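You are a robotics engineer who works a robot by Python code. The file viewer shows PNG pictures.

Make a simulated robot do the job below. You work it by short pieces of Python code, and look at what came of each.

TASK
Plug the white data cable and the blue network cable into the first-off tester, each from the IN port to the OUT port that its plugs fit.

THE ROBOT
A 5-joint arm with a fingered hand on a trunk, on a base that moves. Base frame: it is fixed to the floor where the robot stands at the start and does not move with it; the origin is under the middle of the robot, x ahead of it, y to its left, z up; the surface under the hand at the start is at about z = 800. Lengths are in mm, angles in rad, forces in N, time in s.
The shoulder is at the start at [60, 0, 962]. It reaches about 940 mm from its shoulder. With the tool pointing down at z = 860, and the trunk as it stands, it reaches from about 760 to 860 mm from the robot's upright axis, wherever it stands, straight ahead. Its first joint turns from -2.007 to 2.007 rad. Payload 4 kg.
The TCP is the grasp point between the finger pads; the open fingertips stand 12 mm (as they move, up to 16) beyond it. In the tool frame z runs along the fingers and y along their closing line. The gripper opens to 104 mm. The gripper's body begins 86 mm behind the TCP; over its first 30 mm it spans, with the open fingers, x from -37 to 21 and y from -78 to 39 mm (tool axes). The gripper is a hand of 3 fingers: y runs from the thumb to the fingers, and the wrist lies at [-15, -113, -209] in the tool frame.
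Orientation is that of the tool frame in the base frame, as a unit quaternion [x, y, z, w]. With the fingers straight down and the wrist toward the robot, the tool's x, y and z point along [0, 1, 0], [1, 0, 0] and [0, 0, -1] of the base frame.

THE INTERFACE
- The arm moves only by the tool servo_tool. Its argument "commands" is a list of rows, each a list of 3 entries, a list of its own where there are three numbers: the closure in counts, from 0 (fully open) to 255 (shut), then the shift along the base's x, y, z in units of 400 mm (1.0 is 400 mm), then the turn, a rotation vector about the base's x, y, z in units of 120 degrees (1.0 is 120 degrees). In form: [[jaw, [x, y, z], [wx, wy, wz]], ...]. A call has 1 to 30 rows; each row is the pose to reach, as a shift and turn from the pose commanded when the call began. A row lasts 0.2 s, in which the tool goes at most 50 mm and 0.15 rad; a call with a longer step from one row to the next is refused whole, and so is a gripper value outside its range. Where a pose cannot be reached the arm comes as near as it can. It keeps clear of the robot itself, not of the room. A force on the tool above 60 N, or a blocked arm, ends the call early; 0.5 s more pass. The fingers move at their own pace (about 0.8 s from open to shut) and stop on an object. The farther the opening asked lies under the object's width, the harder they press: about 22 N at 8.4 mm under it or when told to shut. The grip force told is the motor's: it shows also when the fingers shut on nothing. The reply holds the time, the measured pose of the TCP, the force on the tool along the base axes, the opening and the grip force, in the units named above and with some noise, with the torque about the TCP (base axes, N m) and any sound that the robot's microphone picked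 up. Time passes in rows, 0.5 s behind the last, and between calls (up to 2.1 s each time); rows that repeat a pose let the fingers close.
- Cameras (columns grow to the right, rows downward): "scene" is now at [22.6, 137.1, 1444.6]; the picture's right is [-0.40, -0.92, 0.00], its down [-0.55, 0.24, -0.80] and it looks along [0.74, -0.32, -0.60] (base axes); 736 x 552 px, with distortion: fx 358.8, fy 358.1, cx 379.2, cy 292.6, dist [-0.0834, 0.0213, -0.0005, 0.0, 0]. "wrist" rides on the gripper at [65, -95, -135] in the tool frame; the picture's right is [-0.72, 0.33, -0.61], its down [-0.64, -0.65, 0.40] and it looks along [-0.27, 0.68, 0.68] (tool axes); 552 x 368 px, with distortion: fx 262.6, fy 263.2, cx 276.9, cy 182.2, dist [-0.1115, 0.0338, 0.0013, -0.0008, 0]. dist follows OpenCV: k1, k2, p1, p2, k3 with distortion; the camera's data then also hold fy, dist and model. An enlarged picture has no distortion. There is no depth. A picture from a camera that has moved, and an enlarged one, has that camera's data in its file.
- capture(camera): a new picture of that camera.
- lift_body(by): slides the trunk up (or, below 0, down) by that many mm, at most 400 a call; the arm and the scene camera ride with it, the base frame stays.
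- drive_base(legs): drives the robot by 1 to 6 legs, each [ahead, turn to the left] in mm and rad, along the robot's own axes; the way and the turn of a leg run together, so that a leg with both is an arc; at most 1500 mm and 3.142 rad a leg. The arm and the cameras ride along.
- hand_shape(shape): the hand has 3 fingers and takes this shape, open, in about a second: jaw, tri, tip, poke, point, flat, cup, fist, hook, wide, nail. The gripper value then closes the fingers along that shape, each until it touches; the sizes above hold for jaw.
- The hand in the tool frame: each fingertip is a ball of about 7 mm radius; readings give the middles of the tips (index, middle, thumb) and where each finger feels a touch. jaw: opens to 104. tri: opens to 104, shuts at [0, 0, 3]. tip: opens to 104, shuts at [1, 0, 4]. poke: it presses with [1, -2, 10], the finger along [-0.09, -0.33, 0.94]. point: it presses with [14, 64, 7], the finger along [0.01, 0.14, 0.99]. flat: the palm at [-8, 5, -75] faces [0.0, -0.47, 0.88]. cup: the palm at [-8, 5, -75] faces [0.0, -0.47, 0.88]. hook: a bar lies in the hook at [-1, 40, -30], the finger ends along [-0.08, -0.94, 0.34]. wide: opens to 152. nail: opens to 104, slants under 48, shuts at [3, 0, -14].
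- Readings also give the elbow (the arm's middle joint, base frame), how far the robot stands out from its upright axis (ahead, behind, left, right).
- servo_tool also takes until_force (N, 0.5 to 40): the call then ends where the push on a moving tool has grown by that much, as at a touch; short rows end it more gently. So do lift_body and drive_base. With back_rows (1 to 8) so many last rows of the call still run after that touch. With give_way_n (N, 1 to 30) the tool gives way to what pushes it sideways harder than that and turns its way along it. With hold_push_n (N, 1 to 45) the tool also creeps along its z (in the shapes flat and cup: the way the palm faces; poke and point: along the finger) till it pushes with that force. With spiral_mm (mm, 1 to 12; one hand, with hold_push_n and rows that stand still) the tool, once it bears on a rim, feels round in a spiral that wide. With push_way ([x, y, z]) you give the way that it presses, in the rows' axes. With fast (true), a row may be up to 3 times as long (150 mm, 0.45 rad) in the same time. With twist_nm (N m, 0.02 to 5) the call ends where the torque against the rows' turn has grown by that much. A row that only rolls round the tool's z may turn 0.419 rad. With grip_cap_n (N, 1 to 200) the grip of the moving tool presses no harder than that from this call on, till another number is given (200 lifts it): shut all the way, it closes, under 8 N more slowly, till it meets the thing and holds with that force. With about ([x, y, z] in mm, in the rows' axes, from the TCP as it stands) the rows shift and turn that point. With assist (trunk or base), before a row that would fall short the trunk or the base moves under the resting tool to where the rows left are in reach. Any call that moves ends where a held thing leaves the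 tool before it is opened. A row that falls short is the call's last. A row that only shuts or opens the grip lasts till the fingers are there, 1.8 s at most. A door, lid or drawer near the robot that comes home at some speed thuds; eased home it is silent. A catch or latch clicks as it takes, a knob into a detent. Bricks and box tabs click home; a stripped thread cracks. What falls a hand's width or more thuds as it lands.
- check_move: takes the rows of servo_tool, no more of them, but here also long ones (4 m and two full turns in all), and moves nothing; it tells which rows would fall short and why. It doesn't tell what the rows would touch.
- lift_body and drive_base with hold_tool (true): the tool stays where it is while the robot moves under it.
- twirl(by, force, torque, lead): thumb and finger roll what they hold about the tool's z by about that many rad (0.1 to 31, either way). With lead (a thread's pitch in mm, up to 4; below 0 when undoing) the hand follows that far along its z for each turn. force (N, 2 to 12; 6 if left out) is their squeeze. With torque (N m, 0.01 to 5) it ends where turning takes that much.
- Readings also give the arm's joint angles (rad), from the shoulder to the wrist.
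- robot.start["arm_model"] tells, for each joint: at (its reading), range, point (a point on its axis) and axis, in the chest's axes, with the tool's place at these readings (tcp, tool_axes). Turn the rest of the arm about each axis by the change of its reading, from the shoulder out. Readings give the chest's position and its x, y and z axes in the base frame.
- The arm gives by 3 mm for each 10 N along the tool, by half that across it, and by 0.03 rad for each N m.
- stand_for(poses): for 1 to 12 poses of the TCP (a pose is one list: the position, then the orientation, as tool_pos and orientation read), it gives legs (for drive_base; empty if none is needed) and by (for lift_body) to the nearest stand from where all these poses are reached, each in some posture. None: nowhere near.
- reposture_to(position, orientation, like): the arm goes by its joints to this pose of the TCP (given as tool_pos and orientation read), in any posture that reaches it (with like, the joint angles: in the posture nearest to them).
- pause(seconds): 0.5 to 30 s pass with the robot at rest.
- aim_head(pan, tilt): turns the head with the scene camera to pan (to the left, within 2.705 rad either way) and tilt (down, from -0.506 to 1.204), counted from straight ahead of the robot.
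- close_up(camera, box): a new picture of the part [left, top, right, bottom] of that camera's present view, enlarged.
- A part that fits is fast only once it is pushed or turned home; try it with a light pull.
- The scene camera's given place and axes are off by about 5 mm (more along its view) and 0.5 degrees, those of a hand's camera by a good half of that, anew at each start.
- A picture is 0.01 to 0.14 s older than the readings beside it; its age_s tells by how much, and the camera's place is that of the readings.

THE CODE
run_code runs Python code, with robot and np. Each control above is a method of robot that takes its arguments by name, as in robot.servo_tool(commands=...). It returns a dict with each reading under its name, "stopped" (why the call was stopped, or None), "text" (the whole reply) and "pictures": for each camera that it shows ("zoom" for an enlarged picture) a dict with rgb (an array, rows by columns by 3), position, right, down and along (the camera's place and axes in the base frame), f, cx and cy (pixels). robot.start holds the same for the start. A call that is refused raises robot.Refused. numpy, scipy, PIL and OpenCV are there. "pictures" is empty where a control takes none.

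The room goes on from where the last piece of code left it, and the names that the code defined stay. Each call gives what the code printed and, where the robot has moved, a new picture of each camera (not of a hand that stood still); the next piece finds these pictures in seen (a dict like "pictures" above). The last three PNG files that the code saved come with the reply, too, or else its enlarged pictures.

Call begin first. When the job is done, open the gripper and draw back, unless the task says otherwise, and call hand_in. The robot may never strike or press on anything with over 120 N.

Request:
begin()

```text
The code runs in /workdir/runs/start0.
clock: 0.0
tool_pos: [590.9, -328.1, 1018.8]
orientation: [0.883, 0.47, 0.004, -0.002]
contact_force: [-0.2, -0.1, -0.5]
torque: [0.0, -0.01, -0.04]
finger_gap: 103.7
finger_force: 0.0
shape: jaw
fingertips: [[6.3, 57.9, 3.3], [-11.1, 58.6, 3.0], [0.8, -58.8, 2.5]]
joint angles: [0.581, 0.361, 0.0, 1.419, 0.0, 0.714, 0.016]
elbow: [188.3, -84.3, 1265.5]
trunk travel left (down, up): [-475.0, 515.0]
robot x, y, heading: [-2.0, 2.8, 0.002]
stands out: [653.0, 286.0, 326.0, 388.0]
chest position: [-0.3, 0.6, 962.2]
chest axes: [[1.0, 0.0, 0.0], [0.0, 1.0, 0.0], [0.0, 0.0, 1.0]]
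head pan, tilt: [-0.408, 0.641]
at 0 s; pictures: scene, wrist
```

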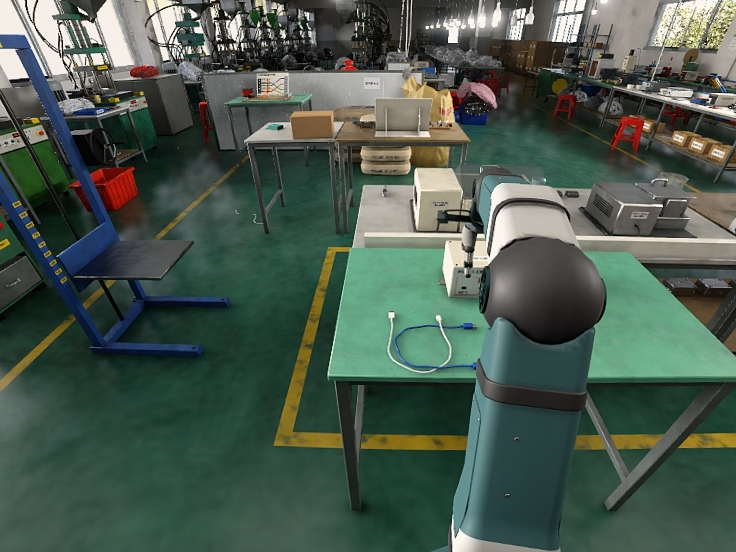

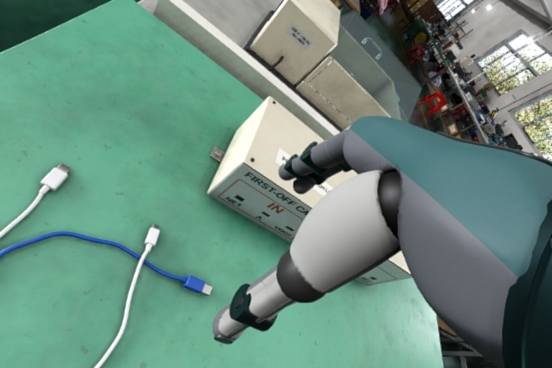

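```python
print(robot.start.keys())
for k,v in robot.start.items():
    if k!='pictures' and k!='text': print(k,v)
for c,p in robot.start['pictures'].items():
    print(c,{k:v for k,v in p.items() if k!='rgb'})
r=robot.close_up(camera='scene',box=[370,230,520,390])
r=robot.close_up(camera='wrist',box=[180,90,400,290])
r=robot.close_up(camera='wrist',box=[0,140,240,330])
```

```text
dict_keys(['stopped', 'text', 'clock', 'tool_pos', 'orientation', 'contact_force', 'torque', 'finger_gap', 'finger_force', 'shape', 'fingertips', 'joint angles', 'elbow', 'trunk travel left (down, up)', 'robot x, y, heading', 'stands out', 'chest position', 'chest axes', 'head pan, tilt', 'pictures', 'arm_model'])
stopped None
clock 0.0
tool_pos [590.9, -328.1, 1018.8]
orientation [0.883, 0.47, 0.004, -0.002]
contact_force [-0.2, -0.1, -0.5]
torque [0.0, -0.01, -0.04]
finger_gap 103.7
finger_force 0.0
shape jaw
fingertips [[6.3, 57.9, 3.3], [-11.1, 58.6, 3.0], [0.8, -58.8, 2.5]]
joint angles [0.581, 0.361, 0.0, 1.419, 0.0, 0.714, 0.016]
elbow [188.3, -84.3, 1265.5]
trunk travel left (down, up) [-475.0, 515.0]
robot x, y, heading [-2.0, 2.8, 0.002]
stands out [653.0, 286.0, 326.0, 388.0]
chest position [-0.3, 0.6, 962.2]
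chest axes [[1.0, 0.0, 0.0], [0.0, 1.0, 0.0], [0.0, 0.0, 1.0]]
head pan, tilt [-0.408, 0.641]
arm_model {'at': [0.5805, 0.36181, 0.0, 1.41965, 0.0, 0.71436, 0.01588], 'range': [[-1.95477, 1.95477], [-0.31416, 2.70526], [0.0, 0.0], [0.03491, 2.56563], [0.0, 0.0], [-2.00713, 2.00713], [-3.00197, 3.00197]], 'point': [[60.0, 0.0, -99.9], [60.0, 0.0, 0.1], [90.1, -19.8, 95.3], [189.7, -85.0, 304.2], [289.0, -150.2, 317.0], [486.2, -279.5, 266.6], [521.4, -302.6, 210.7]], 'axis': [[0.0, 0.0, -1.0], [0.5484, 0.8362, 0.0], [0.0, 0.0, 0.0], [0.5484, 0.8362, 0.0], [0.0, 0.0, 0.0], [0.5484, 0.8362, 0.0], [0.5033, -0.33, -0.7986]], 'slides': [False, False, False, False, False, False, False], 'tcp': [589.8, -328.8, 57.5], 'tool_axes': [[0.5589, 0.8292, 0.0095], [0.8292, -0.5589, 0.0], [0.0053, 0.0079, -1.0]]}
scene {'position': array([  22.6,  137.1, 1444.6]), 'right': array([-0.3974, -0.9176,  0.    ]), 'down': array([-0.5484,  0.2375, -0.8018]), 'along': array([ 0.7357, -0.3187, -0.5976]), 'f': 358.8, 'cx': 379.2, 'cy': 292.6, 'fy': 358.1, 'dist': array([-0.0834,  0.0213, -0.0005,  0.    ,  0.    ]), 'model': 'radial', 'age_s': 0.094}
wrist {'position': array([ 547.2, -224.2, 1156.8]), 'right': array([-0.1347, -0.7833,  0.6069]), 'down': array([-0.897 , -0.1639, -0.4103]), 'along': array([ 0.4209, -0.5997, -0.6805]), 'f': 262.6, 'cx': 276.9, 'cy': 182.2, 'fy': 263.2, 'dist': array([-0.1115,  0.0338,  0.0013, -0.0008,  0.    ]), 'model': 'radial', 'age_s': 0.09}
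at 0 s; pictures: 002_zoom.png, 003_zoom.png, 004_zoom.png
```

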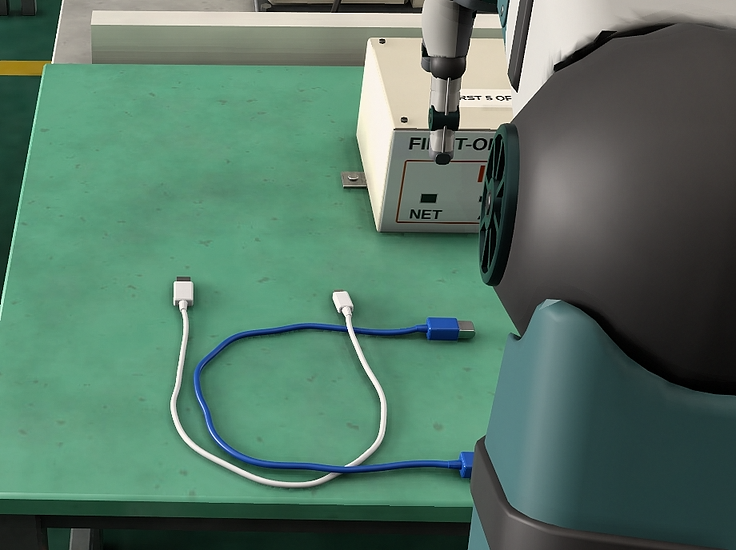

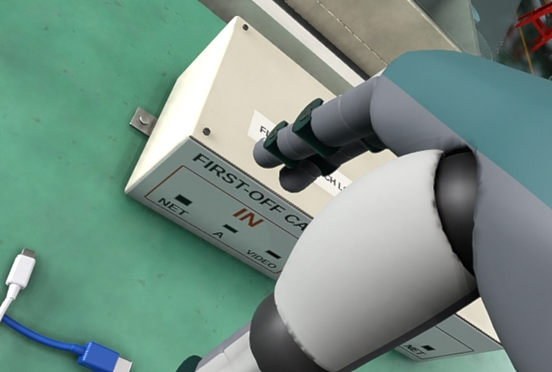

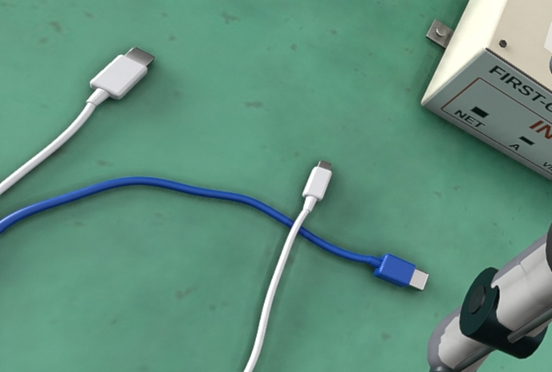

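```python
import time, cv2
from scipy.spatial.transform import Rotation as Rot
from scipy.optimize import least_squares
from PIL import Image
np.set_printoptions(precision=3,suppress=True,linewidth=150)
AM=robot.start['arm_model']
def Kd(p):
    K=np.array([[p['f'],0,p['cx']],[0,p.get('fy',p['f']),p['cy']],[0,0,1.]])
    d=np.array(p['dist'],float) if p.get('dist') is not None else np.zeros(5)
    return K,d
def Rc(p):
    M=np.array([p['right'],p['down'],p['along']],float).T
    u,s,vt=np.linalg.svd(M); return u@vt
def ray(p,uv):
    K,d=Kd(p)
    n=cv2.undistortPointsIter(np.array([[uv]],float),K,d,None,None,(3,50,1e-9))[0,0]
    v=Rc(p)@np.array([n[0],n[1],1.]); return np.array(p['position'],float),v/np.linalg.norm(v)
def onz(p,uv,z):
    o,v=ray(p,uv); return o+v*(z-o[2])/v[2]
def onplane(p,uv,P,n):
    o,v=ray(p,uv); return o+v*((np.array(P)-o)@n)/(v@n)
def proj(p,X):
    K,d=Kd(p); X=np.atleast_2d(np.array(X,float))
    c=(X-p['position'])@Rc(p)
    return cv2.projectPoints(c,np.zeros(3),np.zeros(3),K,d)[0][:,0,:].squeeze()
def tri(obs):
    A=np.zeros((3,3));b=np.zeros(3);rs=[]
    for p,uv in obs:
        o,v=ray(p,uv);M=np.eye(3)-np.outer(v,v);A+=M;b+=M@o;rs.append((o,M))
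    X=np.linalg.solve(A,b)
    return X,[round(float(np.linalg.norm(M@(X-o))),2) for o,M in rs]
S0=robot.start['pictures']['scene'];W0=robot.start['pictures']['wrist']
print(tri([(S0,(392,315)),(W0,(55,178))]))
print(tri([(S0,(438.5,318)),(W0,(153,236))]))
print(tri([(S0,(467,326)),(W0,(195,285))]))
print(tri([(S0,(449,298)),(W0,(207,193))]))
for uv in [(328,376),(351,249),(736,378),(632,253)]: print(onz(S0,uv,800))
print(r['pictures']['zoom'].keys())
print([m for m in dir(robot) if not m.startswith('_')])
```

```text
(array([ 705.724, -194.125,  804.037]), [3.4, 3.4])
(array([ 647.941, -311.532,  796.212]), [1.03, 1.03])
(array([ 583.817, -364.811,  800.382]), [1.74, 1.74])
(array([ 729.564, -398.486,  781.822]), [1.61, 1.61])
[567.641  29.439 800.   ]
[1097.993 -218.054  800.   ]
[ 158.786 -856.448  800.   ]
[  669.335 -1162.216   800.   ]
dict_keys(['position', 'right', 'down', 'along', 'f', 'cx', 'cy', 'age_s', 'rgb'])
['Refused', 'start']
at 0 s; pictures: none, as the robot has not moved
```

```python
JI=[0,1,3,5,6]
AT=np.array(AM['at']);PT=np.array(AM['point']);AX=np.array(AM['axis']);RG=np.array(AM['range'])
T0R=Rot.from_matrix(np.array(AM['tool_axes']).T).as_matrix();T0P=np.array(AM['tcp'])
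def fk_chest(q,pts=False):
    R=np.eye(3);t=np.zeros(3);P={}
    for i in JI:
        P[i]=R@PT[i]+t
        a=AX[i]/np.linalg.norm(AX[i]);Ri=Rot.from_rotvec(a*(q[i]-AT[i])).as_matrix()
        t=t+R@(PT[i]-Ri@PT[i]);R=R@Ri
    if pts: return R@T0P+t,R@T0R,P
    return R@T0P+t,R@T0R
ST=dict(robot.start)
def upd(r):
    global ST
    for k,v in r.items():
        if k not in('pictures',): ST[k]=v
    return r
def chest():
    return np.array(ST['chest position']),np.array(ST['chest axes']).T
def fk(q):
    c,C=chest();p,R=fk_chest(q);return c+C@p,C@R
def pose():
    return np.array(ST['tool_pos'],float),Rot.from_quat(ST['orientation']).as_matrix()
def show(r=None):
    r=r or ST
    print({k:r.get(k) for k in ['stopped','clock','tool_pos','orientation','contact_force','torque','finger_gap','finger_force','joint angles','robot x, y, heading','chest position']})
q=np.array(ST['joint angles']);print(fk(q),pose())
def rows_to(poses,jaw,p0=None,R0=None):
    if p0 is None: p0,R0=pose()
    out=[]
    for i,(p,R) in enumerate(poses):
        j=jaw[i] if hasattr(jaw,'__len__') else jaw
        out.append([float(j),list(map(float,(p-p0)/400)),list(map(float,Rot.from_matrix(R@R0.T).as_rotvec()/np.radians(120)))])
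    return out
q1=q.copy();q1[0]=-0.3
poses=[fk(q+(q1-q)*s) for s in np.linspace(0,1,16)[1:]]
rr=robot.check_move(commands=rows_to(poses,0,*fk(q)));print(rr['text'])
```

```text
(array([ 589.497, -328.566, 1020.552]), array([[ 0.559,  0.829,  0.007],
       [ 0.829, -0.559,  0.007],
       [ 0.01 ,  0.002, -1.   ]])) (array([ 590.9, -328.1, 1018.8]), array([[ 0.558,  0.83 ,  0.005],
       [ 0.829, -0.558,  0.007],
       [ 0.009,  0.   , -1.   ]]))
every row is in reach
fingertips at the last pose, as now bent (base frame): [[705.0, 222.0, 1017.0], [711.0, 206.0, 1015.0], [595.0, 183.0, 1017.0]]
at 0 s; pictures: scene, wrist
```

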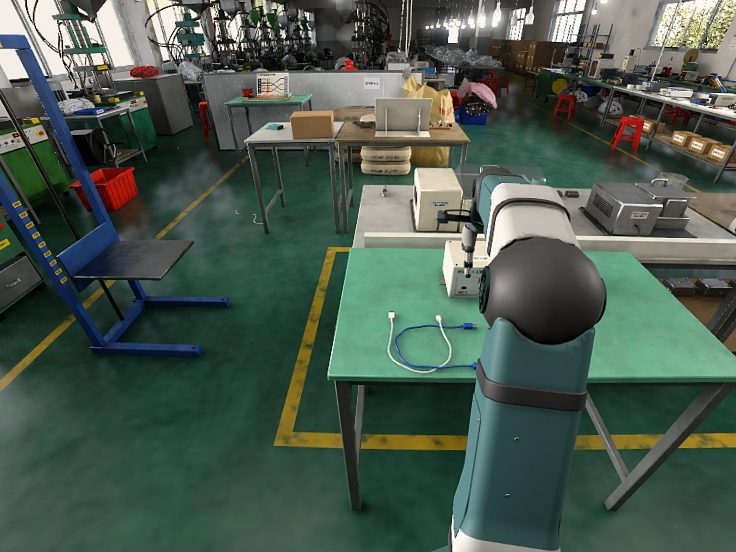

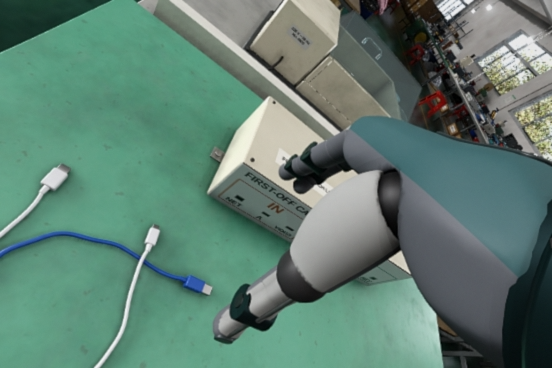

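```python
r=upd(robot.servo_tool(commands=rows_to(poses,0,*fk(q))));print(r['text'])
r=upd(robot.aim_head(pan=-0.65,tilt=0.7));print(r['text'])
```

```text
clock: 3.6
tool_pos: [649.0, 200.1, 1019.4]
orientation: [0.598, 0.802, 0.005, -0.003]
contact_force: [-0.6, 0.7, -0.2]
torque: [-0.02, 0.0, 0.02]
finger_gap: 103.7
finger_force: 0.1
shape: jaw
fingertips: [[6.3, 57.9, 3.3], [-11.1, 58.6, 3.0], [0.8, -58.8, 2.5]]
joint angles: [-0.3, 0.358, 0.0, 1.426, 0.0, 0.709, 0.017]
elbow: [207.4, 44.6, 1267.2]
joints allow a turn about the tool's z of: [0.0, 0.0]
trunk travel left (down, up): [-475.0, 515.0]
robot x, y, heading: [-2.0, 2.8, 0.002]
stands out: [729.0, 286.0, 326.0, 326.0]
chest position: [-0.2, 0.8, 962.2]
chest axes: [[1.0, 0.0, -0.0001], [0.0, 1.0, -0.0002], [0.0001, 0.0002, 1.0]]
head pan, tilt: [-0.408, 0.641]
clock: 4.8
tool_pos: [649.0, 200.4, 1019.5]
orientation: [0.599, 0.801, 0.005, -0.003]
contact_force: [0.1, 0.3, -0.4]
torque: [-0.01, 0.02, 0.01]
finger_gap: 103.7
finger_force: 0.1
shape: jaw
fingertips: [[6.3, 57.9, 3.3], [-11.1, 58.6, 3.0], [0.8, -58.8, 2.5]]
joint angles: [-0.3, 0.36, 0.0, 1.426, 0.0, 0.709, 0.017]
elbow: [207.4, 44.6, 1267.2]
trunk travel left (down, up): [-475.0, 515.0]
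robot x, y, heading: [-2.0, 2.8, 0.002]
stands out: [729.0, 286.0, 326.0, 326.0]
chest position: [-0.3, 0.7, 962.2]
chest axes: [[1.0, 0.0, 0.0], [0.0, 1.0, -0.0001], [0.0, 0.0001, 1.0]]
head pan, tilt: [-0.651, 0.702]
at 5 s; pictures: scene, wrist
```

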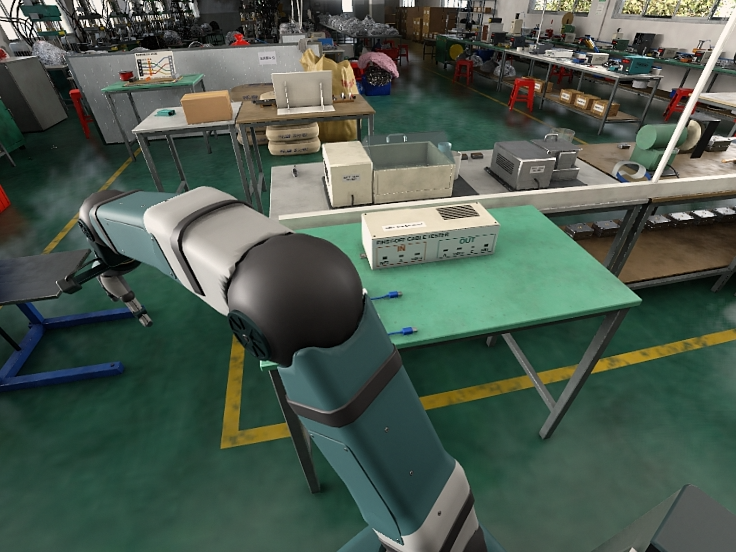

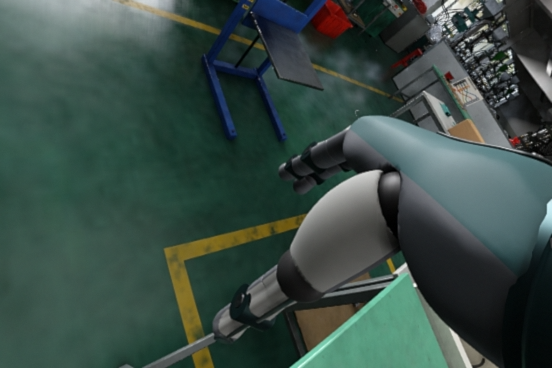

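```python
S1=seen['scene']
Z1=robot.close_up(camera='scene',box=[355,185,505,290])['pictures']['zoom']
Z2=robot.close_up(camera='scene',box=[365,225,445,275])['pictures']['zoom']
Z3=robot.close_up(camera='scene',box=[430,220,505,270])['pictures']['zoom']
```

```text
at 5 s; pictures: 010_zoom.png, 011_zoom.png, 012_zoom.png
```

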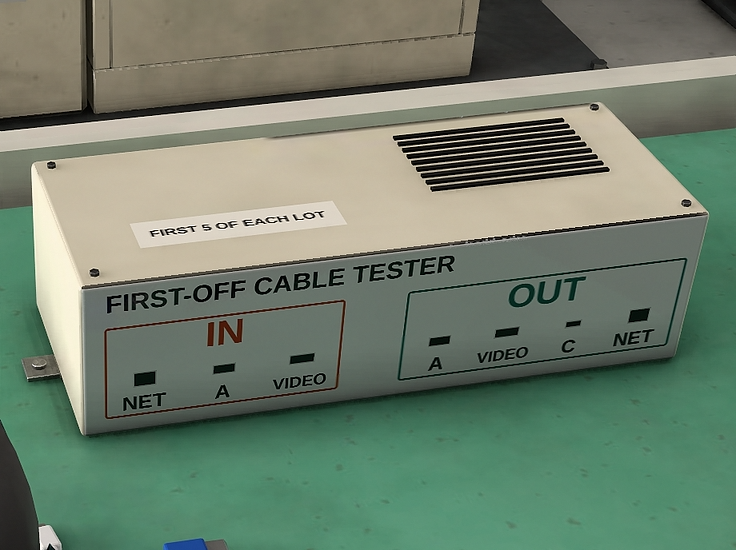

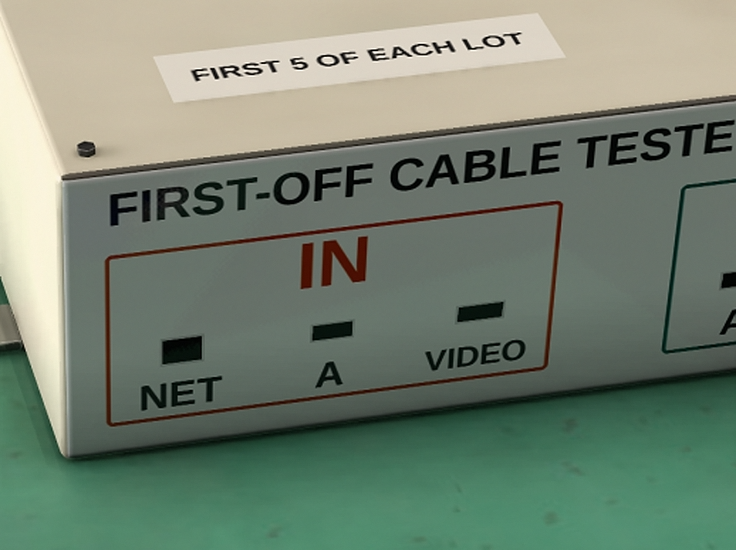

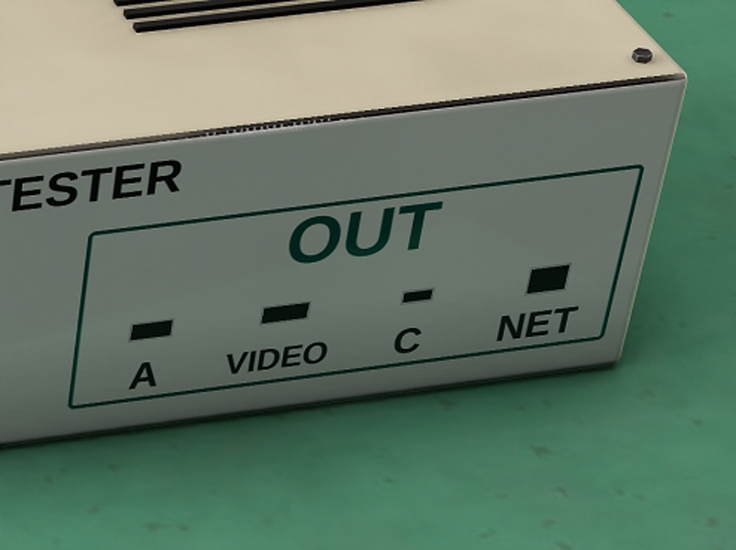

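```python
def save(p,name,scale=1):
    a=p['rgb'] if isinstance(p,dict) else p
    if scale!=1: a=cv2.resize(a,None,fx=scale,fy=scale,interpolation=cv2.INTER_CUBIC)
    Image.fromarray(a).save(name)
V={}
for n,(pan,tilt) in {'a':(-1.3,1.2),'b':(1.3,0.9),'c':(2.6,0.9)}.items():
    r=upd(robot.aim_head(pan=pan,tilt=tilt))
    V[n]=robot.capture(camera='scene')['pictures']['scene'];save(V[n],f'v_{n}.png')
r=upd(robot.aim_head(pan=-2.4,tilt=0.9))
```

```text
at 15 s; pictures: scene, wrist, v_a.png, v_b.png, v_c.png
```

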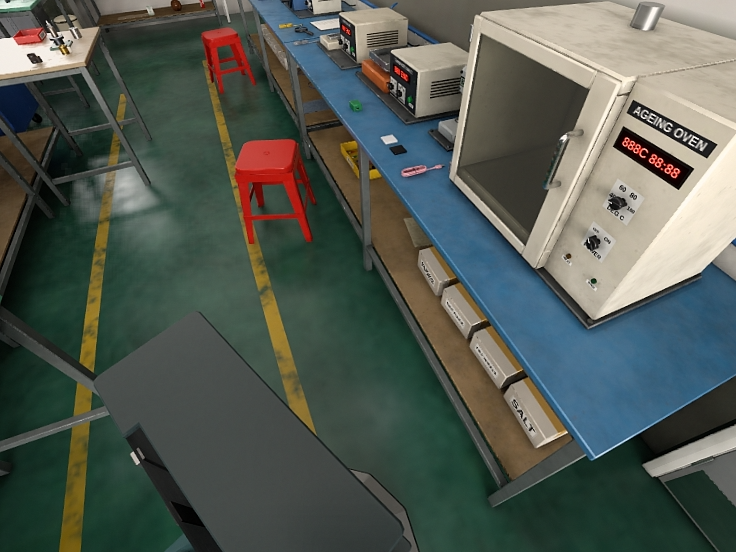

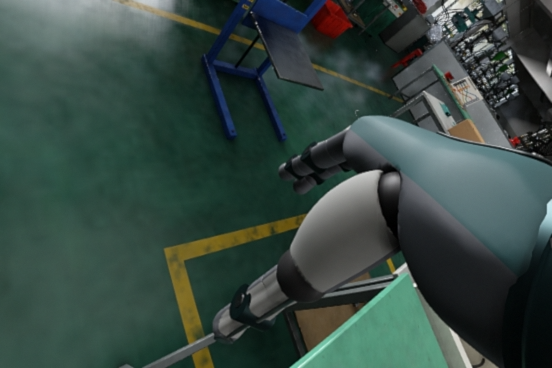

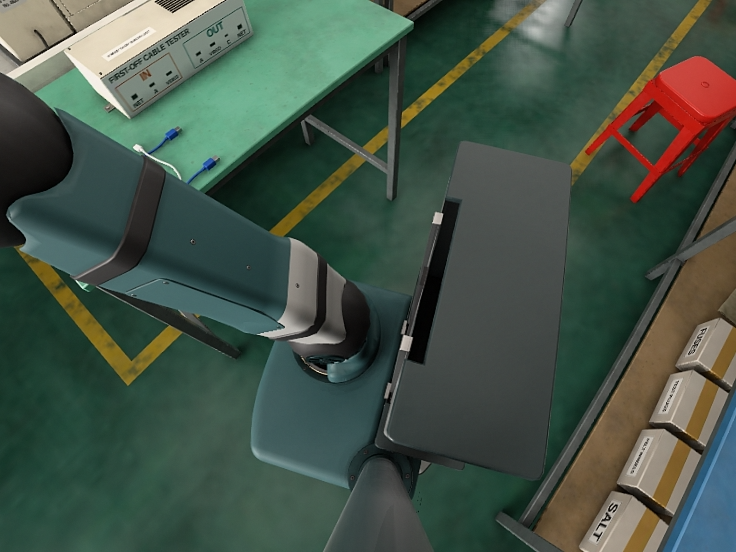

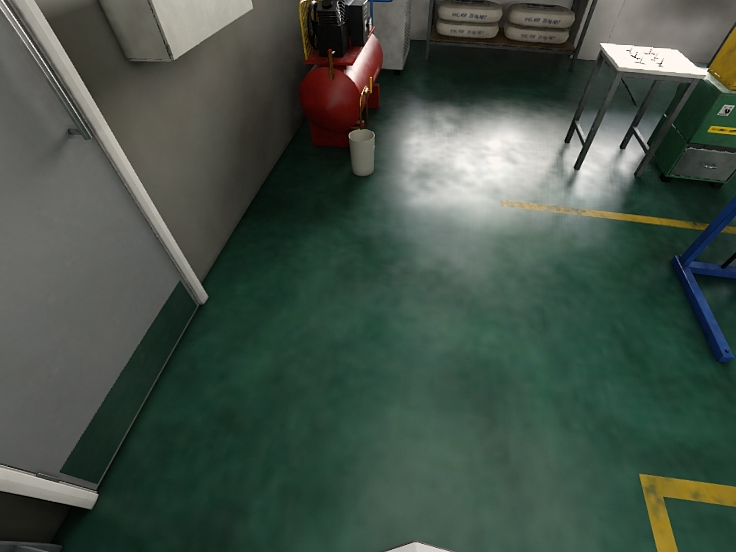

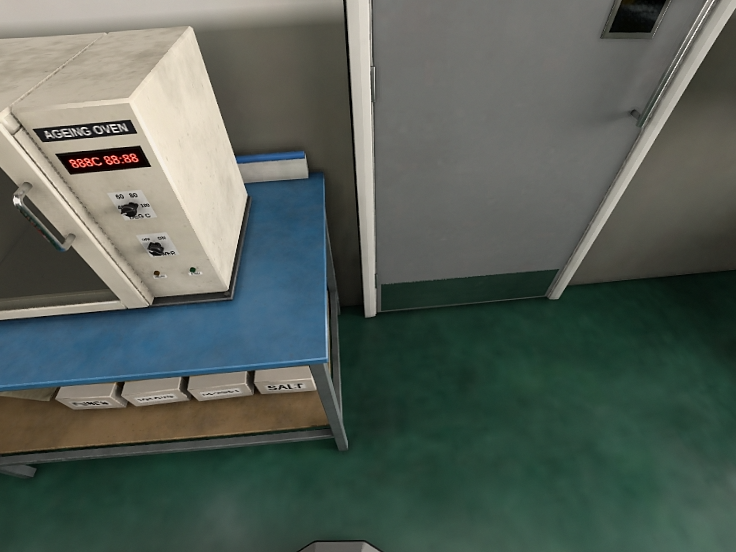

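```python
V['d']=seen['scene']
print('blue corner',tri([(V['d'],(592,459)),(V['c'],(327,359))]))
print('blue leg',onz(V['d'],(494,503),0),onz(V['c'],(345,449),0),onz(V['a'],(500,518),0),'leg2',onz(V['d'],(369,269),0))
print('blue edge',onz(V['d'],(388,180),800),onz(V['d'],(592,459),800))
print('stool',[onz(V['d'],u,0) for u in [(251,243),(310,241)]])
print('door',onz(V['c'],(370,316),0),onz(V['c'],(556,298),0))
print('table legs',onz(S0,(356,510),0),onz(S0,(608,508),0),onz(V['a'],(238,356),0),onz(V['a'],(391,198),0))
print('table corners',onz(S0,(328,376),800),onz(S0,(351,249),800),onz(S1,(641,299),800),onz(V['a'],(414,22),800))
print('lift',[onz(S0,u,0) for u in [(200,355),(229,305),(92,352)]],onz(S0,(163,279),500))
print('tester base',onz(Z1,(84,434),800),onz(Z1,(673,358),800))
print('top plate',[onz(V['a'],u,1150) for u in [(462,142),(571,168),(543,479),(385,440)]])
print('base',[onz(V['b'],u,250) for u in [(416,543)]],onz(V['c'],(340,541),250))
print(V['a']['position'],V['d']['position'],V['c']['position'])
```

```text
blue corner (array([-491.805,  304.711,  742.605]), [0.19, 0.19])
blue leg [-522.913  299.678    0.   ] [-508.945  291.934    0.   ] [-529.001  291.954    0.   ] leg2 [-1033.841  -793.535     0.   ]
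blue edge [-817.784 -485.789  800.   ] [-460.006  289.158  800.   ]
stool [array([ -721.785, -1437.078,     0.   ]), array([ -962.753, -1194.341,     0.   ])]
door [-993.325  684.911    0.   ] [-596.84  1551.128    0.   ]
table legs [572.679  -5.731   0.   ] [ 175.022 -888.443    0.   ] [570.447   1.362   0.   ] [ 174.527 -886.477    0.   ]
table corners [567.641  29.439 800.   ] [1097.993 -218.054  800.   ] [ 143.226 -907.805  800.   ] [ 137.096 -898.066  800.   ]
lift [array([1662.768,  512.919,    0.   ]), array([2065.865,  320.532,    0.   ]), array([1930.6  , 1108.596,    0.   ])] [1696.449  539.901  500.   ]
tester base [ 710.452 -386.669  800.   ] [ 544.004 -743.902  800.   ]
top plate [array([ -52.476, -141.633, 1150.   ]), array([-153.917, -140.513, 1150.   ]), array([-155.379,  119.891, 1150.   ]), array([ -49.979,  122.482, 1150.   ])]
base [array([ 71.677, 267.62 , 250.   ])] [-228.495  148.213  250.   ]
[ -44.7  117.8 1402.3] [-117.3  120.5 1422.7] [-126.5  213.2 1422.7]
at 15 s; pictures: none, as the robot has not moved
```

```python
O_T=np.array([710.,-387.,800.]);psiT=np.arctan2(-0.421,0.907)
en=np.array([np.cos(psiT),np.sin(psiT),0]);el=np.array([-np.sin(psiT),np.cos(psiT),0]);ez=np.array([0,0,1.])
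RT=np.array([en,el,ez]).T
def T2W(x): return O_T+np.array(x,float)@RT.T
def W2T(x): return (np.array(x,float)-O_T)@RT
def qfull(x):
    q=np.zeros(7);q[JI]=x;return q
def qnow(): return np.array(ST['joint angles'],float)
def ik(p,R,q0=None,wr=100.,f=None):
    f=f or fk
    q0=qnow() if q0 is None else q0
    def res(x):
        pp,RR=f(qfull(x));return np.r_[pp-p,wr*Rot.from_matrix(RR@R.T).as_rotvec()]
    s=least_squares(res,np.clip(q0[JI],RG[JI,0]+.021,RG[JI,1]-.021),bounds=(RG[JI,0]+.02,RG[JI,1]-.02))
    e=res(s.x);return qfull(s.x),e[:3],np.degrees(e[3:]/wr)
CAMP=np.array([65,-95,-135.]);CAMA=np.array([-0.27,0.68,0.68])
def movej(q1,jaw,step=35,rstep=0.1,hold=1,**kw):
    q0=qnow();p0,R0=fk(q0)
    ps=[fk(q0+(q1-q0)*s) for s in np.linspace(0,1,21)]
    L=max(np.linalg.norm(ps[i+1][0]-ps[i][0]) for i in range(20))*20
    A=max(Rot.from_matrix(ps[i+1][1]@ps[i][1].T).magnitude() for i in range(20))*20
    n=int(max(1,np.ceil(L/step),np.ceil(A/rstep)))
    allp=[fk(q0+(q1-q0)*s) for s in np.linspace(0,1,n+1)[1:]]+[fk(q1)]*hold
    while allp:
        ch,allp=allp[:30],allp[30:]
        r=upd(robot.servo_tool(commands=rows_to(ch,jaw,p0,R0),**kw));p0,R0=ch[-1]
        if r['stopped']: print('STOP',r['stopped']);break
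    return r
def pathinfo(q1):
    q0=qnow()
    for s in np.linspace(0,1,6):
        p,R=fk(q0+(q1-q0)*s);print(W2T(p),'cam',W2T(p+R@CAMP))
def Rdown(p):
    c,C=chest();sh=c+C@np.array([60,0,0.]);d=p-sh;d[2]=0;d/=np.linalg.norm(d)
    return np.array([np.cross(d,-ez),d,-ez]).T
p=T2W([-130,20,110]);q1,e,er=ik(p,Rdown(p));print(q1,e,er)
pm=T2W([-130,20,219]);qm,e,er=ik(pm,Rdown(pm))
r=movej(qm,0);r=movej(q1,0);show()
r=upd(robot.aim_head(pan=-0.55,tilt=0.75))
```

```text
[ 0.55   0.45   0.     1.606  0.     0.44  -0.019] [ 0.066  0.108 -0.   ] [-0.551  0.338 -0.454]
{'stopped': None, 'clock': 20.9, 'tool_pos': [600.3, -313.9, 910.5], 'orientation': [0.869, 0.495, -0.005, 0.001], 'contact_force': [-0.2, 0.0, 0.6], 'torque': [0.0, 0.01, 0.0], 'finger_gap': 103.7, 'finger_force': 0.0, 'joint angles': [0.55, 0.449, 0.0, 1.604, 0.0, 0.445, -0.017], 'robot x, y, heading': [-2.0, 2.8, 0.002], 'chest position': [-0.2, 0.6, 962.2]}
at 23 s; pictures: scene, wrist
```

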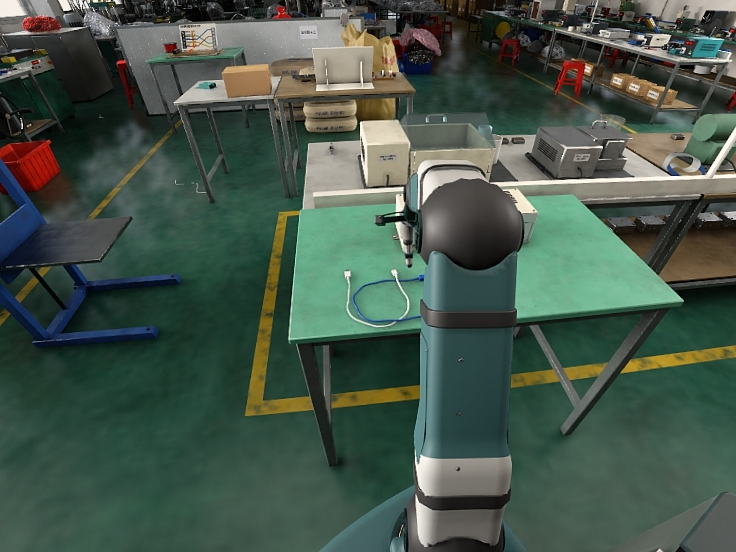

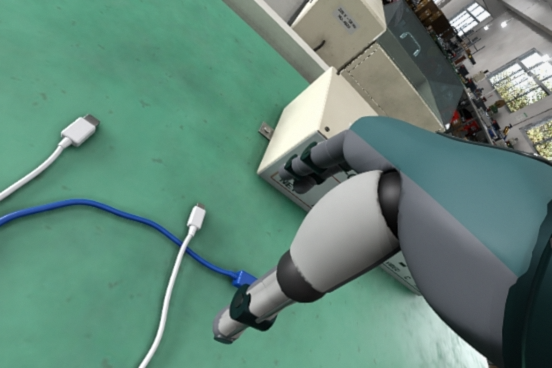

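```python
W1=seen['wrist'];S2=seen['scene']
def zoom(cam,uv,w=None):
    if cam=='wrist': w=w or 92;h=w*2/3;Wd,Hd=552,368
    else: w=w or 122;h=w*3/4;Wd,Hd=736,552
    l=min(max(uv[0]-w/2,0),Wd-w);t=min(max(uv[1]-h/2,0),Hd-h)
    z=robot.close_up(camera=cam,box=[int(round(l)),int(round(t)),int(round(l+w)),int(round(t+h))])['pictures']['zoom']
    z['st']={k:ST[k] for k in ['tool_pos','orientation','joint angles','chest position','chest axes','head pan, tilt','robot x, y, heading']};z['cam']=cam
    return z
ZA=zoom('wrist',(78,133));ZC=zoom('wrist',(196,218))
save(ZA,'za.png',2);save(ZC,'zc.png',2)
print({k:v for k,v in ZA.items() if k!='rgb'},ZA['rgb'].shape)
```

```text
{'position': array([ 554.7, -209.8, 1046.7]), 'right': array([-0.083, -0.78 ,  0.621]), 'down': array([-0.891, -0.22 , -0.396]), 'along': array([ 0.446, -0.586, -0.677]), 'f': 1339.9, 'cx': 1360.6, 'cy': 458.2, 'age_s': 0.086, 'st': {'tool_pos': [600.2, -313.9, 910.8], 'orientation': [0.869, 0.495, -0.005, 0.001], 'joint angles': [0.55, 0.449, 0.0, 1.604, 0.0, 0.445, -0.017], 'chest position': [-0.3, 0.6, 962.2], 'chest axes': [[1.0, 0.0, 0.0], [0.0, 1.0, 0.0], [0.0, 0.0, 1.0]], 'head pan, tilt': [-0.552, 0.749], 'robot x, y, heading': [-2.0, 2.8, 0.002]}, 'cam': 'wrist'} (372, 552, 3)
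at 23 s; pictures: za.png, zc.png
```

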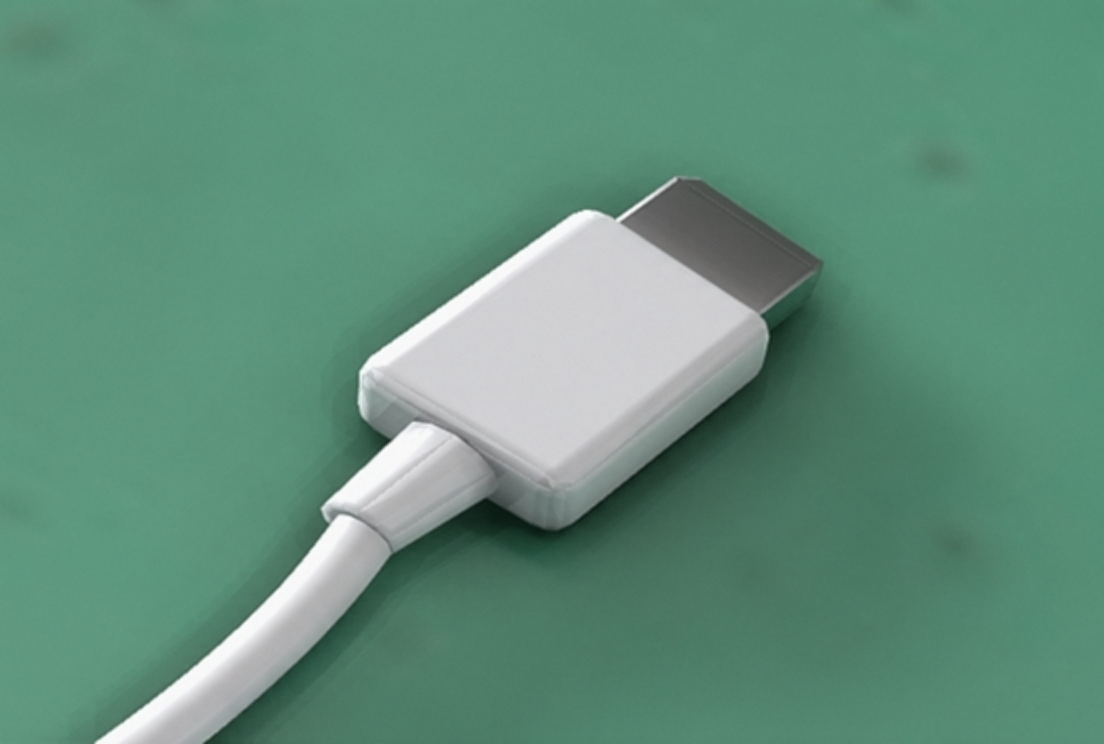

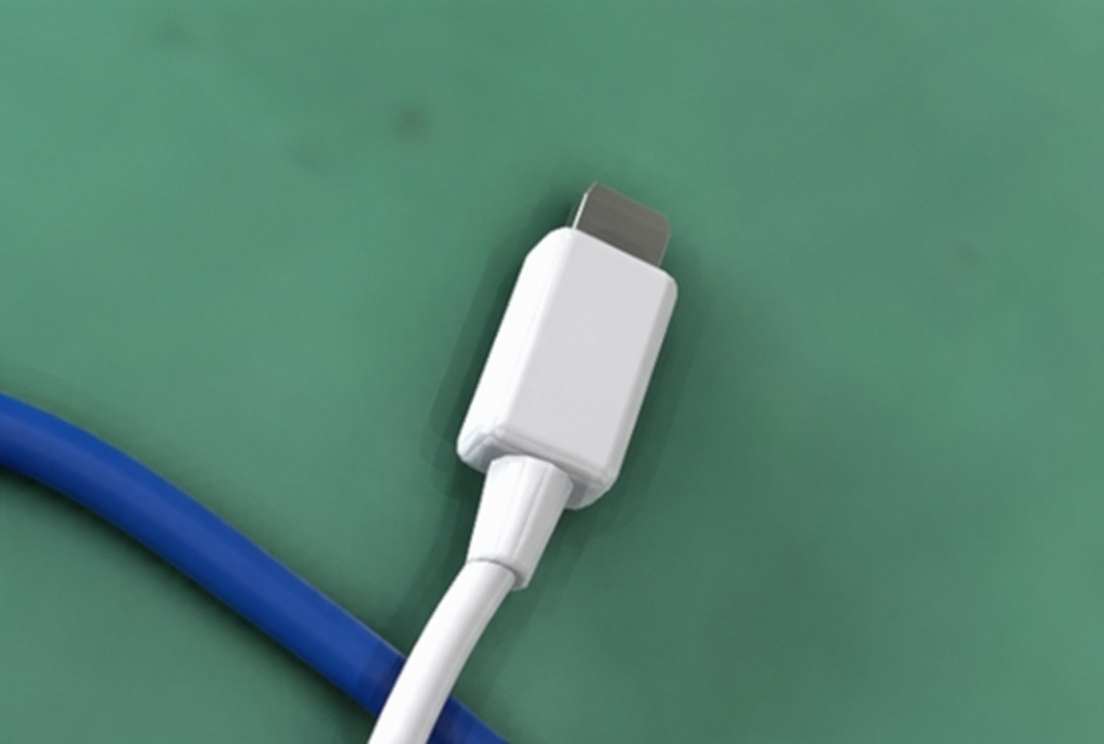

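```python
def u2(uv,s=2): return (np.array(uv,float)+0.5)/s-0.5
for z in (803,807):
    P=[W2T(onz(ZA,u2(u),z)) for u in [(617,221),(676,178),(823,264),(762,315)]]
    print(z,np.array(P),np.linalg.norm(P[0]-P[3]),np.linalg.norm(P[1]-P[2]),np.linalg.norm(P[2]-P[3]))
    P=[W2T(onz(ZA,u2(u),z)) for u in [(360,372),(585,205),(772,320),(560,500)]]
    print('body',np.array(P),np.linalg.norm(P[0]-P[3]),np.linalg.norm(P[1]-P[2]),np.linalg.norm(P[2]-P[3]))
    P=[W2T(onz(ZC,u2(u),z)) for u in [(575,228),(586,195),(671,230),(661,265)]]
    print('C',np.array(P),np.linalg.norm(P[0]-P[3]),np.linalg.norm(P[1]-P[2]))
for nm,Z,pts in [('NET',Z2,[(164,341),(202,336),(201,360),(162,365)]),('A',Z2,[(313,326),(353,321),(352,336),(312,341)]),('VID',Z2,[(459,307),(504,302),(502,317),(457,322)]),
  ('oA',Z3,[(133,325),(173,320),(171,335),(130,340)]),('oV',Z3,[(264,308),(310,302),(307,317),(261,323)]),('oC',Z3,[(404,293),(433,289),(431,299),(402,303)]),('oN',Z3,[(532,269),(570,264),(565,288),(527,293)])]:
    P=np.array([W2T(onplane(Z,u,O_T,en)) for u in pts]);print(nm,P.mean(0),(P[0,1]-P[1,1]+P[3,1]-P[2,1])/2,(P[0,2]-P[3,2]+P[1,2]-P[2,2])/2)
```

```text
803 [[-68.843 184.551   3.   ]
 [-62.032 184.602   3.   ]
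 [-60.997 172.326   3.   ]
 [-68.746 172.117   3.   ]] 12.434519135768689 12.318830017937255 7.750980002355995
body [[-93.111 186.431   3.   ]
 [-69.25  186.94    3.   ]
 [-68.615 171.333   3.   ]
 [-93.453 170.563   3.   ]] 15.870997185121064 15.62028523013256 24.85018165306901
C [[-78.721  50.055   3.   ]
 [-75.35   50.693   3.   ]
 [-73.638  42.467   3.   ]
 [-77.186  41.712   3.   ]] 8.482860244516157 8.40288271567893
807 [[-71.25  183.087   7.   ]
 [-64.55  183.137   7.   ]
 [-63.533 171.063   7.   ]
 [-71.154 170.857   7.   ]] 12.230423622666171 12.11663338243562 7.623758336334423
body [[-95.12  184.936   7.   ]
 [-71.65  185.437   7.   ]
 [-71.025 170.085   7.   ]
 [-95.456 169.329   7.   ]] 15.610496615812552 15.363899752411847 24.442300132296506
C [[-80.966  50.798   7.   ]
 [-77.649  51.426   7.   ]
 [-75.966  43.335   7.   ]
 [-79.456  42.592   7.   ]] 8.343625771893784 8.264960964087967
NET [  0.    -37.928  35.745] 12.698201129605787 9.275086124282154
A [  0.    -87.859  36.013] 13.39606093840338 5.836791235690555
VID [   0.    -137.793   36.19 ] 15.319040201908322 5.8307817657365035
oA [   0.    -227.487   36.429] 13.480610465410876 5.604557155316456
oV [   0.    -272.252   36.715] 15.497193579254173 5.616334451751811
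oC [   0.    -317.057   36.705] 9.884552353439915 3.7693544926477216
oN [   0.    -362.039   37.12 ] 13.137336664192787 9.092672336165606
at 23 s; pictures: none, as the robot has not moved
```

```python
p=T2W([-200,-150,100]);q1,e,er=ik(p,Rdown(p));print(q1,e,er);pathinfo(q1)
r=movej(q1,0);show()
```

```text
[ 0.849  0.387  0.     1.732  0.     0.377 -0.019] [ 0.103  0.091 -0.   ] [-0.444  0.504 -0.471]
[-130.235   20.133  110.766] cam [-217.707   95.79   245.301]
[-140.019  -16.088  108.654] cam [-222.889   64.678  243.132]
[-151.971  -51.329  106.521] cam [-229.941   34.267  240.943]
[-166.006  -85.456  104.368] cam [-238.793    4.672  238.733]
[-182.031 -118.345  102.194] cam [-249.373  -23.997  236.502]
[-199.945 -149.874  100.   ] cam [-261.597  -51.636  234.251]
{'stopped': None, 'clock': 24.9, 'tool_pos': [465.0, -440.0, 900.4], 'orientation': [0.933, 0.36, -0.005, 0.003], 'contact_force': [0.1, 0.2, 0.6], 'torque': [0.0, 0.01, -0.01], 'finger_gap': 103.7, 'finger_force': 0.0, 'joint angles': [0.85, 0.386, 0.0, 1.733, 0.0, 0.375, -0.021], 'robot x, y, heading': [-2.0, 2.8, 0.002], 'chest position': [-0.4, 0.5, 962.2]}
at 25 s; pictures: scene, wrist
```

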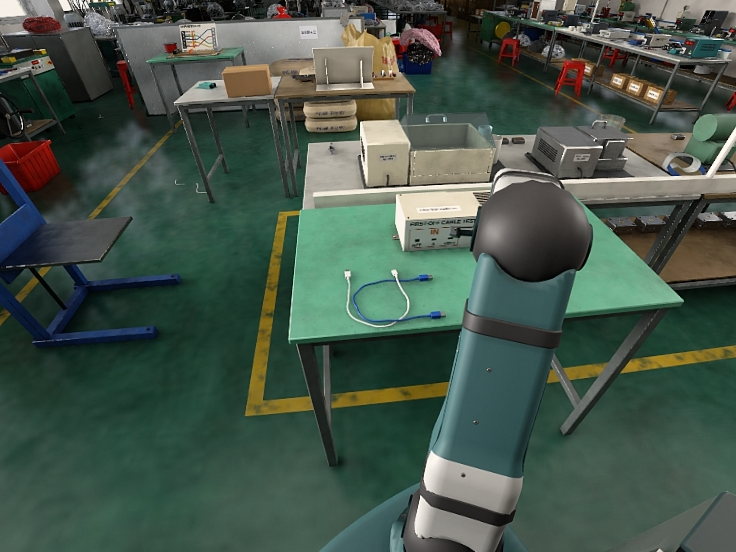

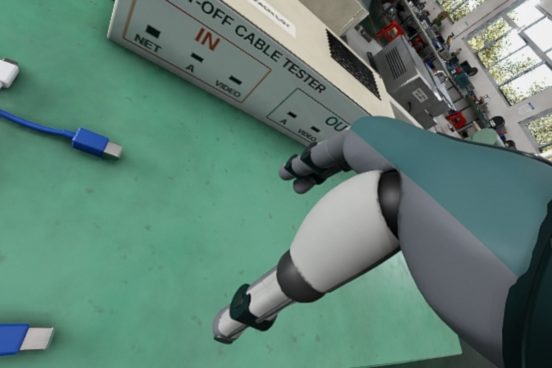

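```python
W2=seen['wrist'];S3=seen['scene']
ZB1=zoom('wrist',(95,143));ZB2=zoom('wrist',(30,338));ZP=zoom('wrist',(175,48))
save(ZB1,'zb1.png',2);save(ZB2,'zb2.png',2);save(ZP,'zp.png',2)
```

```text
at 25 s; pictures: zb1.png, zb2.png, zp.png
```

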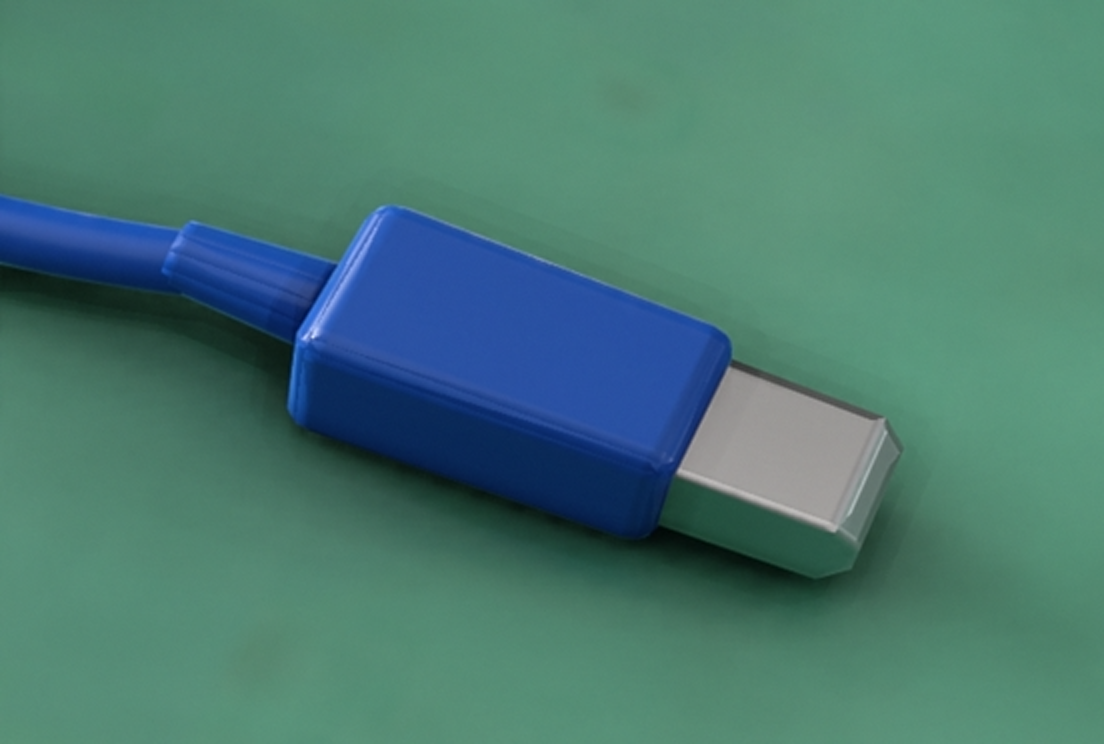

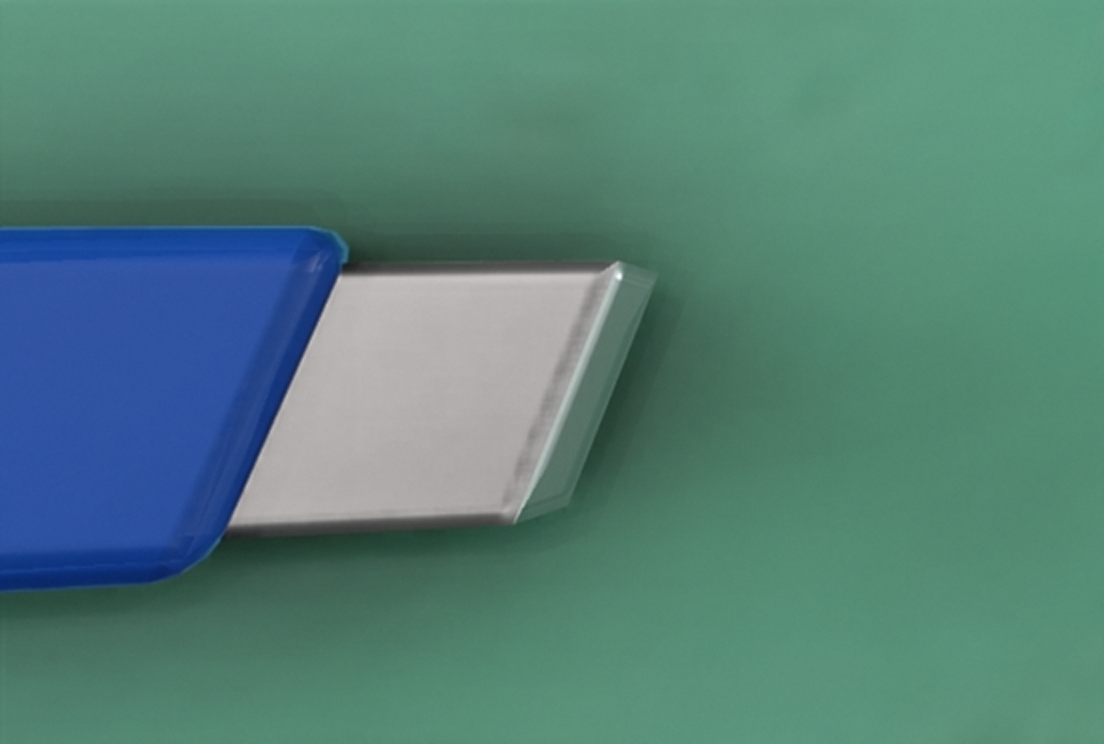

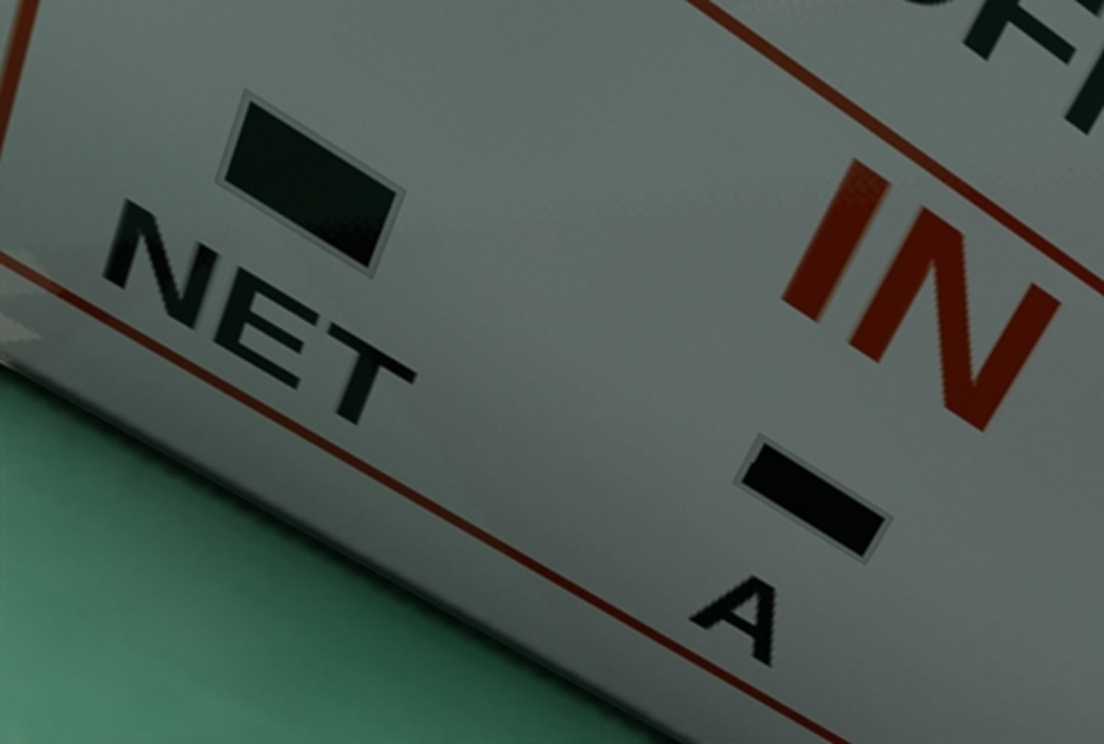

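```python
def still(jaw,n=3,**kw):
    return upd(robot.servo_tool(commands=[[jaw,[0,0,0],[0,0,0]]]*n,**kw))
r=upd(robot.aim_head(pan=-0.75,tilt=0.7))
ims=[]
for sh in ['jaw','tri','tip','nail']:
    r=upd(robot.hand_shape(shape=sh))
    for j in (160,215):
        r=still(j,5);print(sh,j,r['finger_gap'],r['fingertips'])
    w=robot.capture(camera='wrist')['pictures']['wrist'];ims.append(w['rgb'])
save(np.vstack([np.hstack(ims[:2]),np.hstack(ims[2:])]),'shapes.png')
for i in range(3):
    w=robot.capture(camera='wrist');print(w['pictures']['wrist']['position'].tolist(),w['pictures']['wrist']['right'].tolist(),w.get('tool_pos'),w.get('orientation'))
```

```text
jaw 160 38.7 [[6.1, 26.2, 3.8], [-11.4, 26.0, 3.5], [-0.4, -27.6, 2.6]]
jaw 215 15.3 [[5.8, 15.2, 3.8], [-11.8, 16.0, 4.6], [-0.4, -16.5, 2.5]]
tri 160 37.6 [[8.3, 25.6, 4.4], [-8.8, 27.8, 3.1], [-0.3, -27.0, 3.1]]
tri 215 15.7 [[8.7, 15.2, 3.8], [-8.5, 16.9, 3.1], [0.3, -16.6, 2.8]]
tip 160 39.5 [[-0.1, 25.8, 4.0], [-9.3, -3.7, -46.9], [0.0, -26.7, 3.4]]
tip 215 14.9 [[0.4, 14.7, 4.2], [-9.3, -3.7, -46.9], [0.3, -16.2, 2.5]]
nail 160 40.0 [[0.6, 25.7, -14.1], [-9.3, -3.7, -46.9], [1.8, -27.3, -14.6]]
nail 215 16.2 [[2.9, 15.0, -14.8], [-9.3, -3.7, -46.9], [1.5, -16.0, -15.3]]
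[451.5, -326.6, 1035.6] [-0.3076, -0.7193, 0.6229] None None
[451.5, -326.6, 1035.6] [-0.3076, -0.7193, 0.6229] None None
[451.5, -326.6, 1035.6] [-0.3076, -0.7193, 0.6229] None None
at 48 s; pictures: scene, wrist, shapes.png
```

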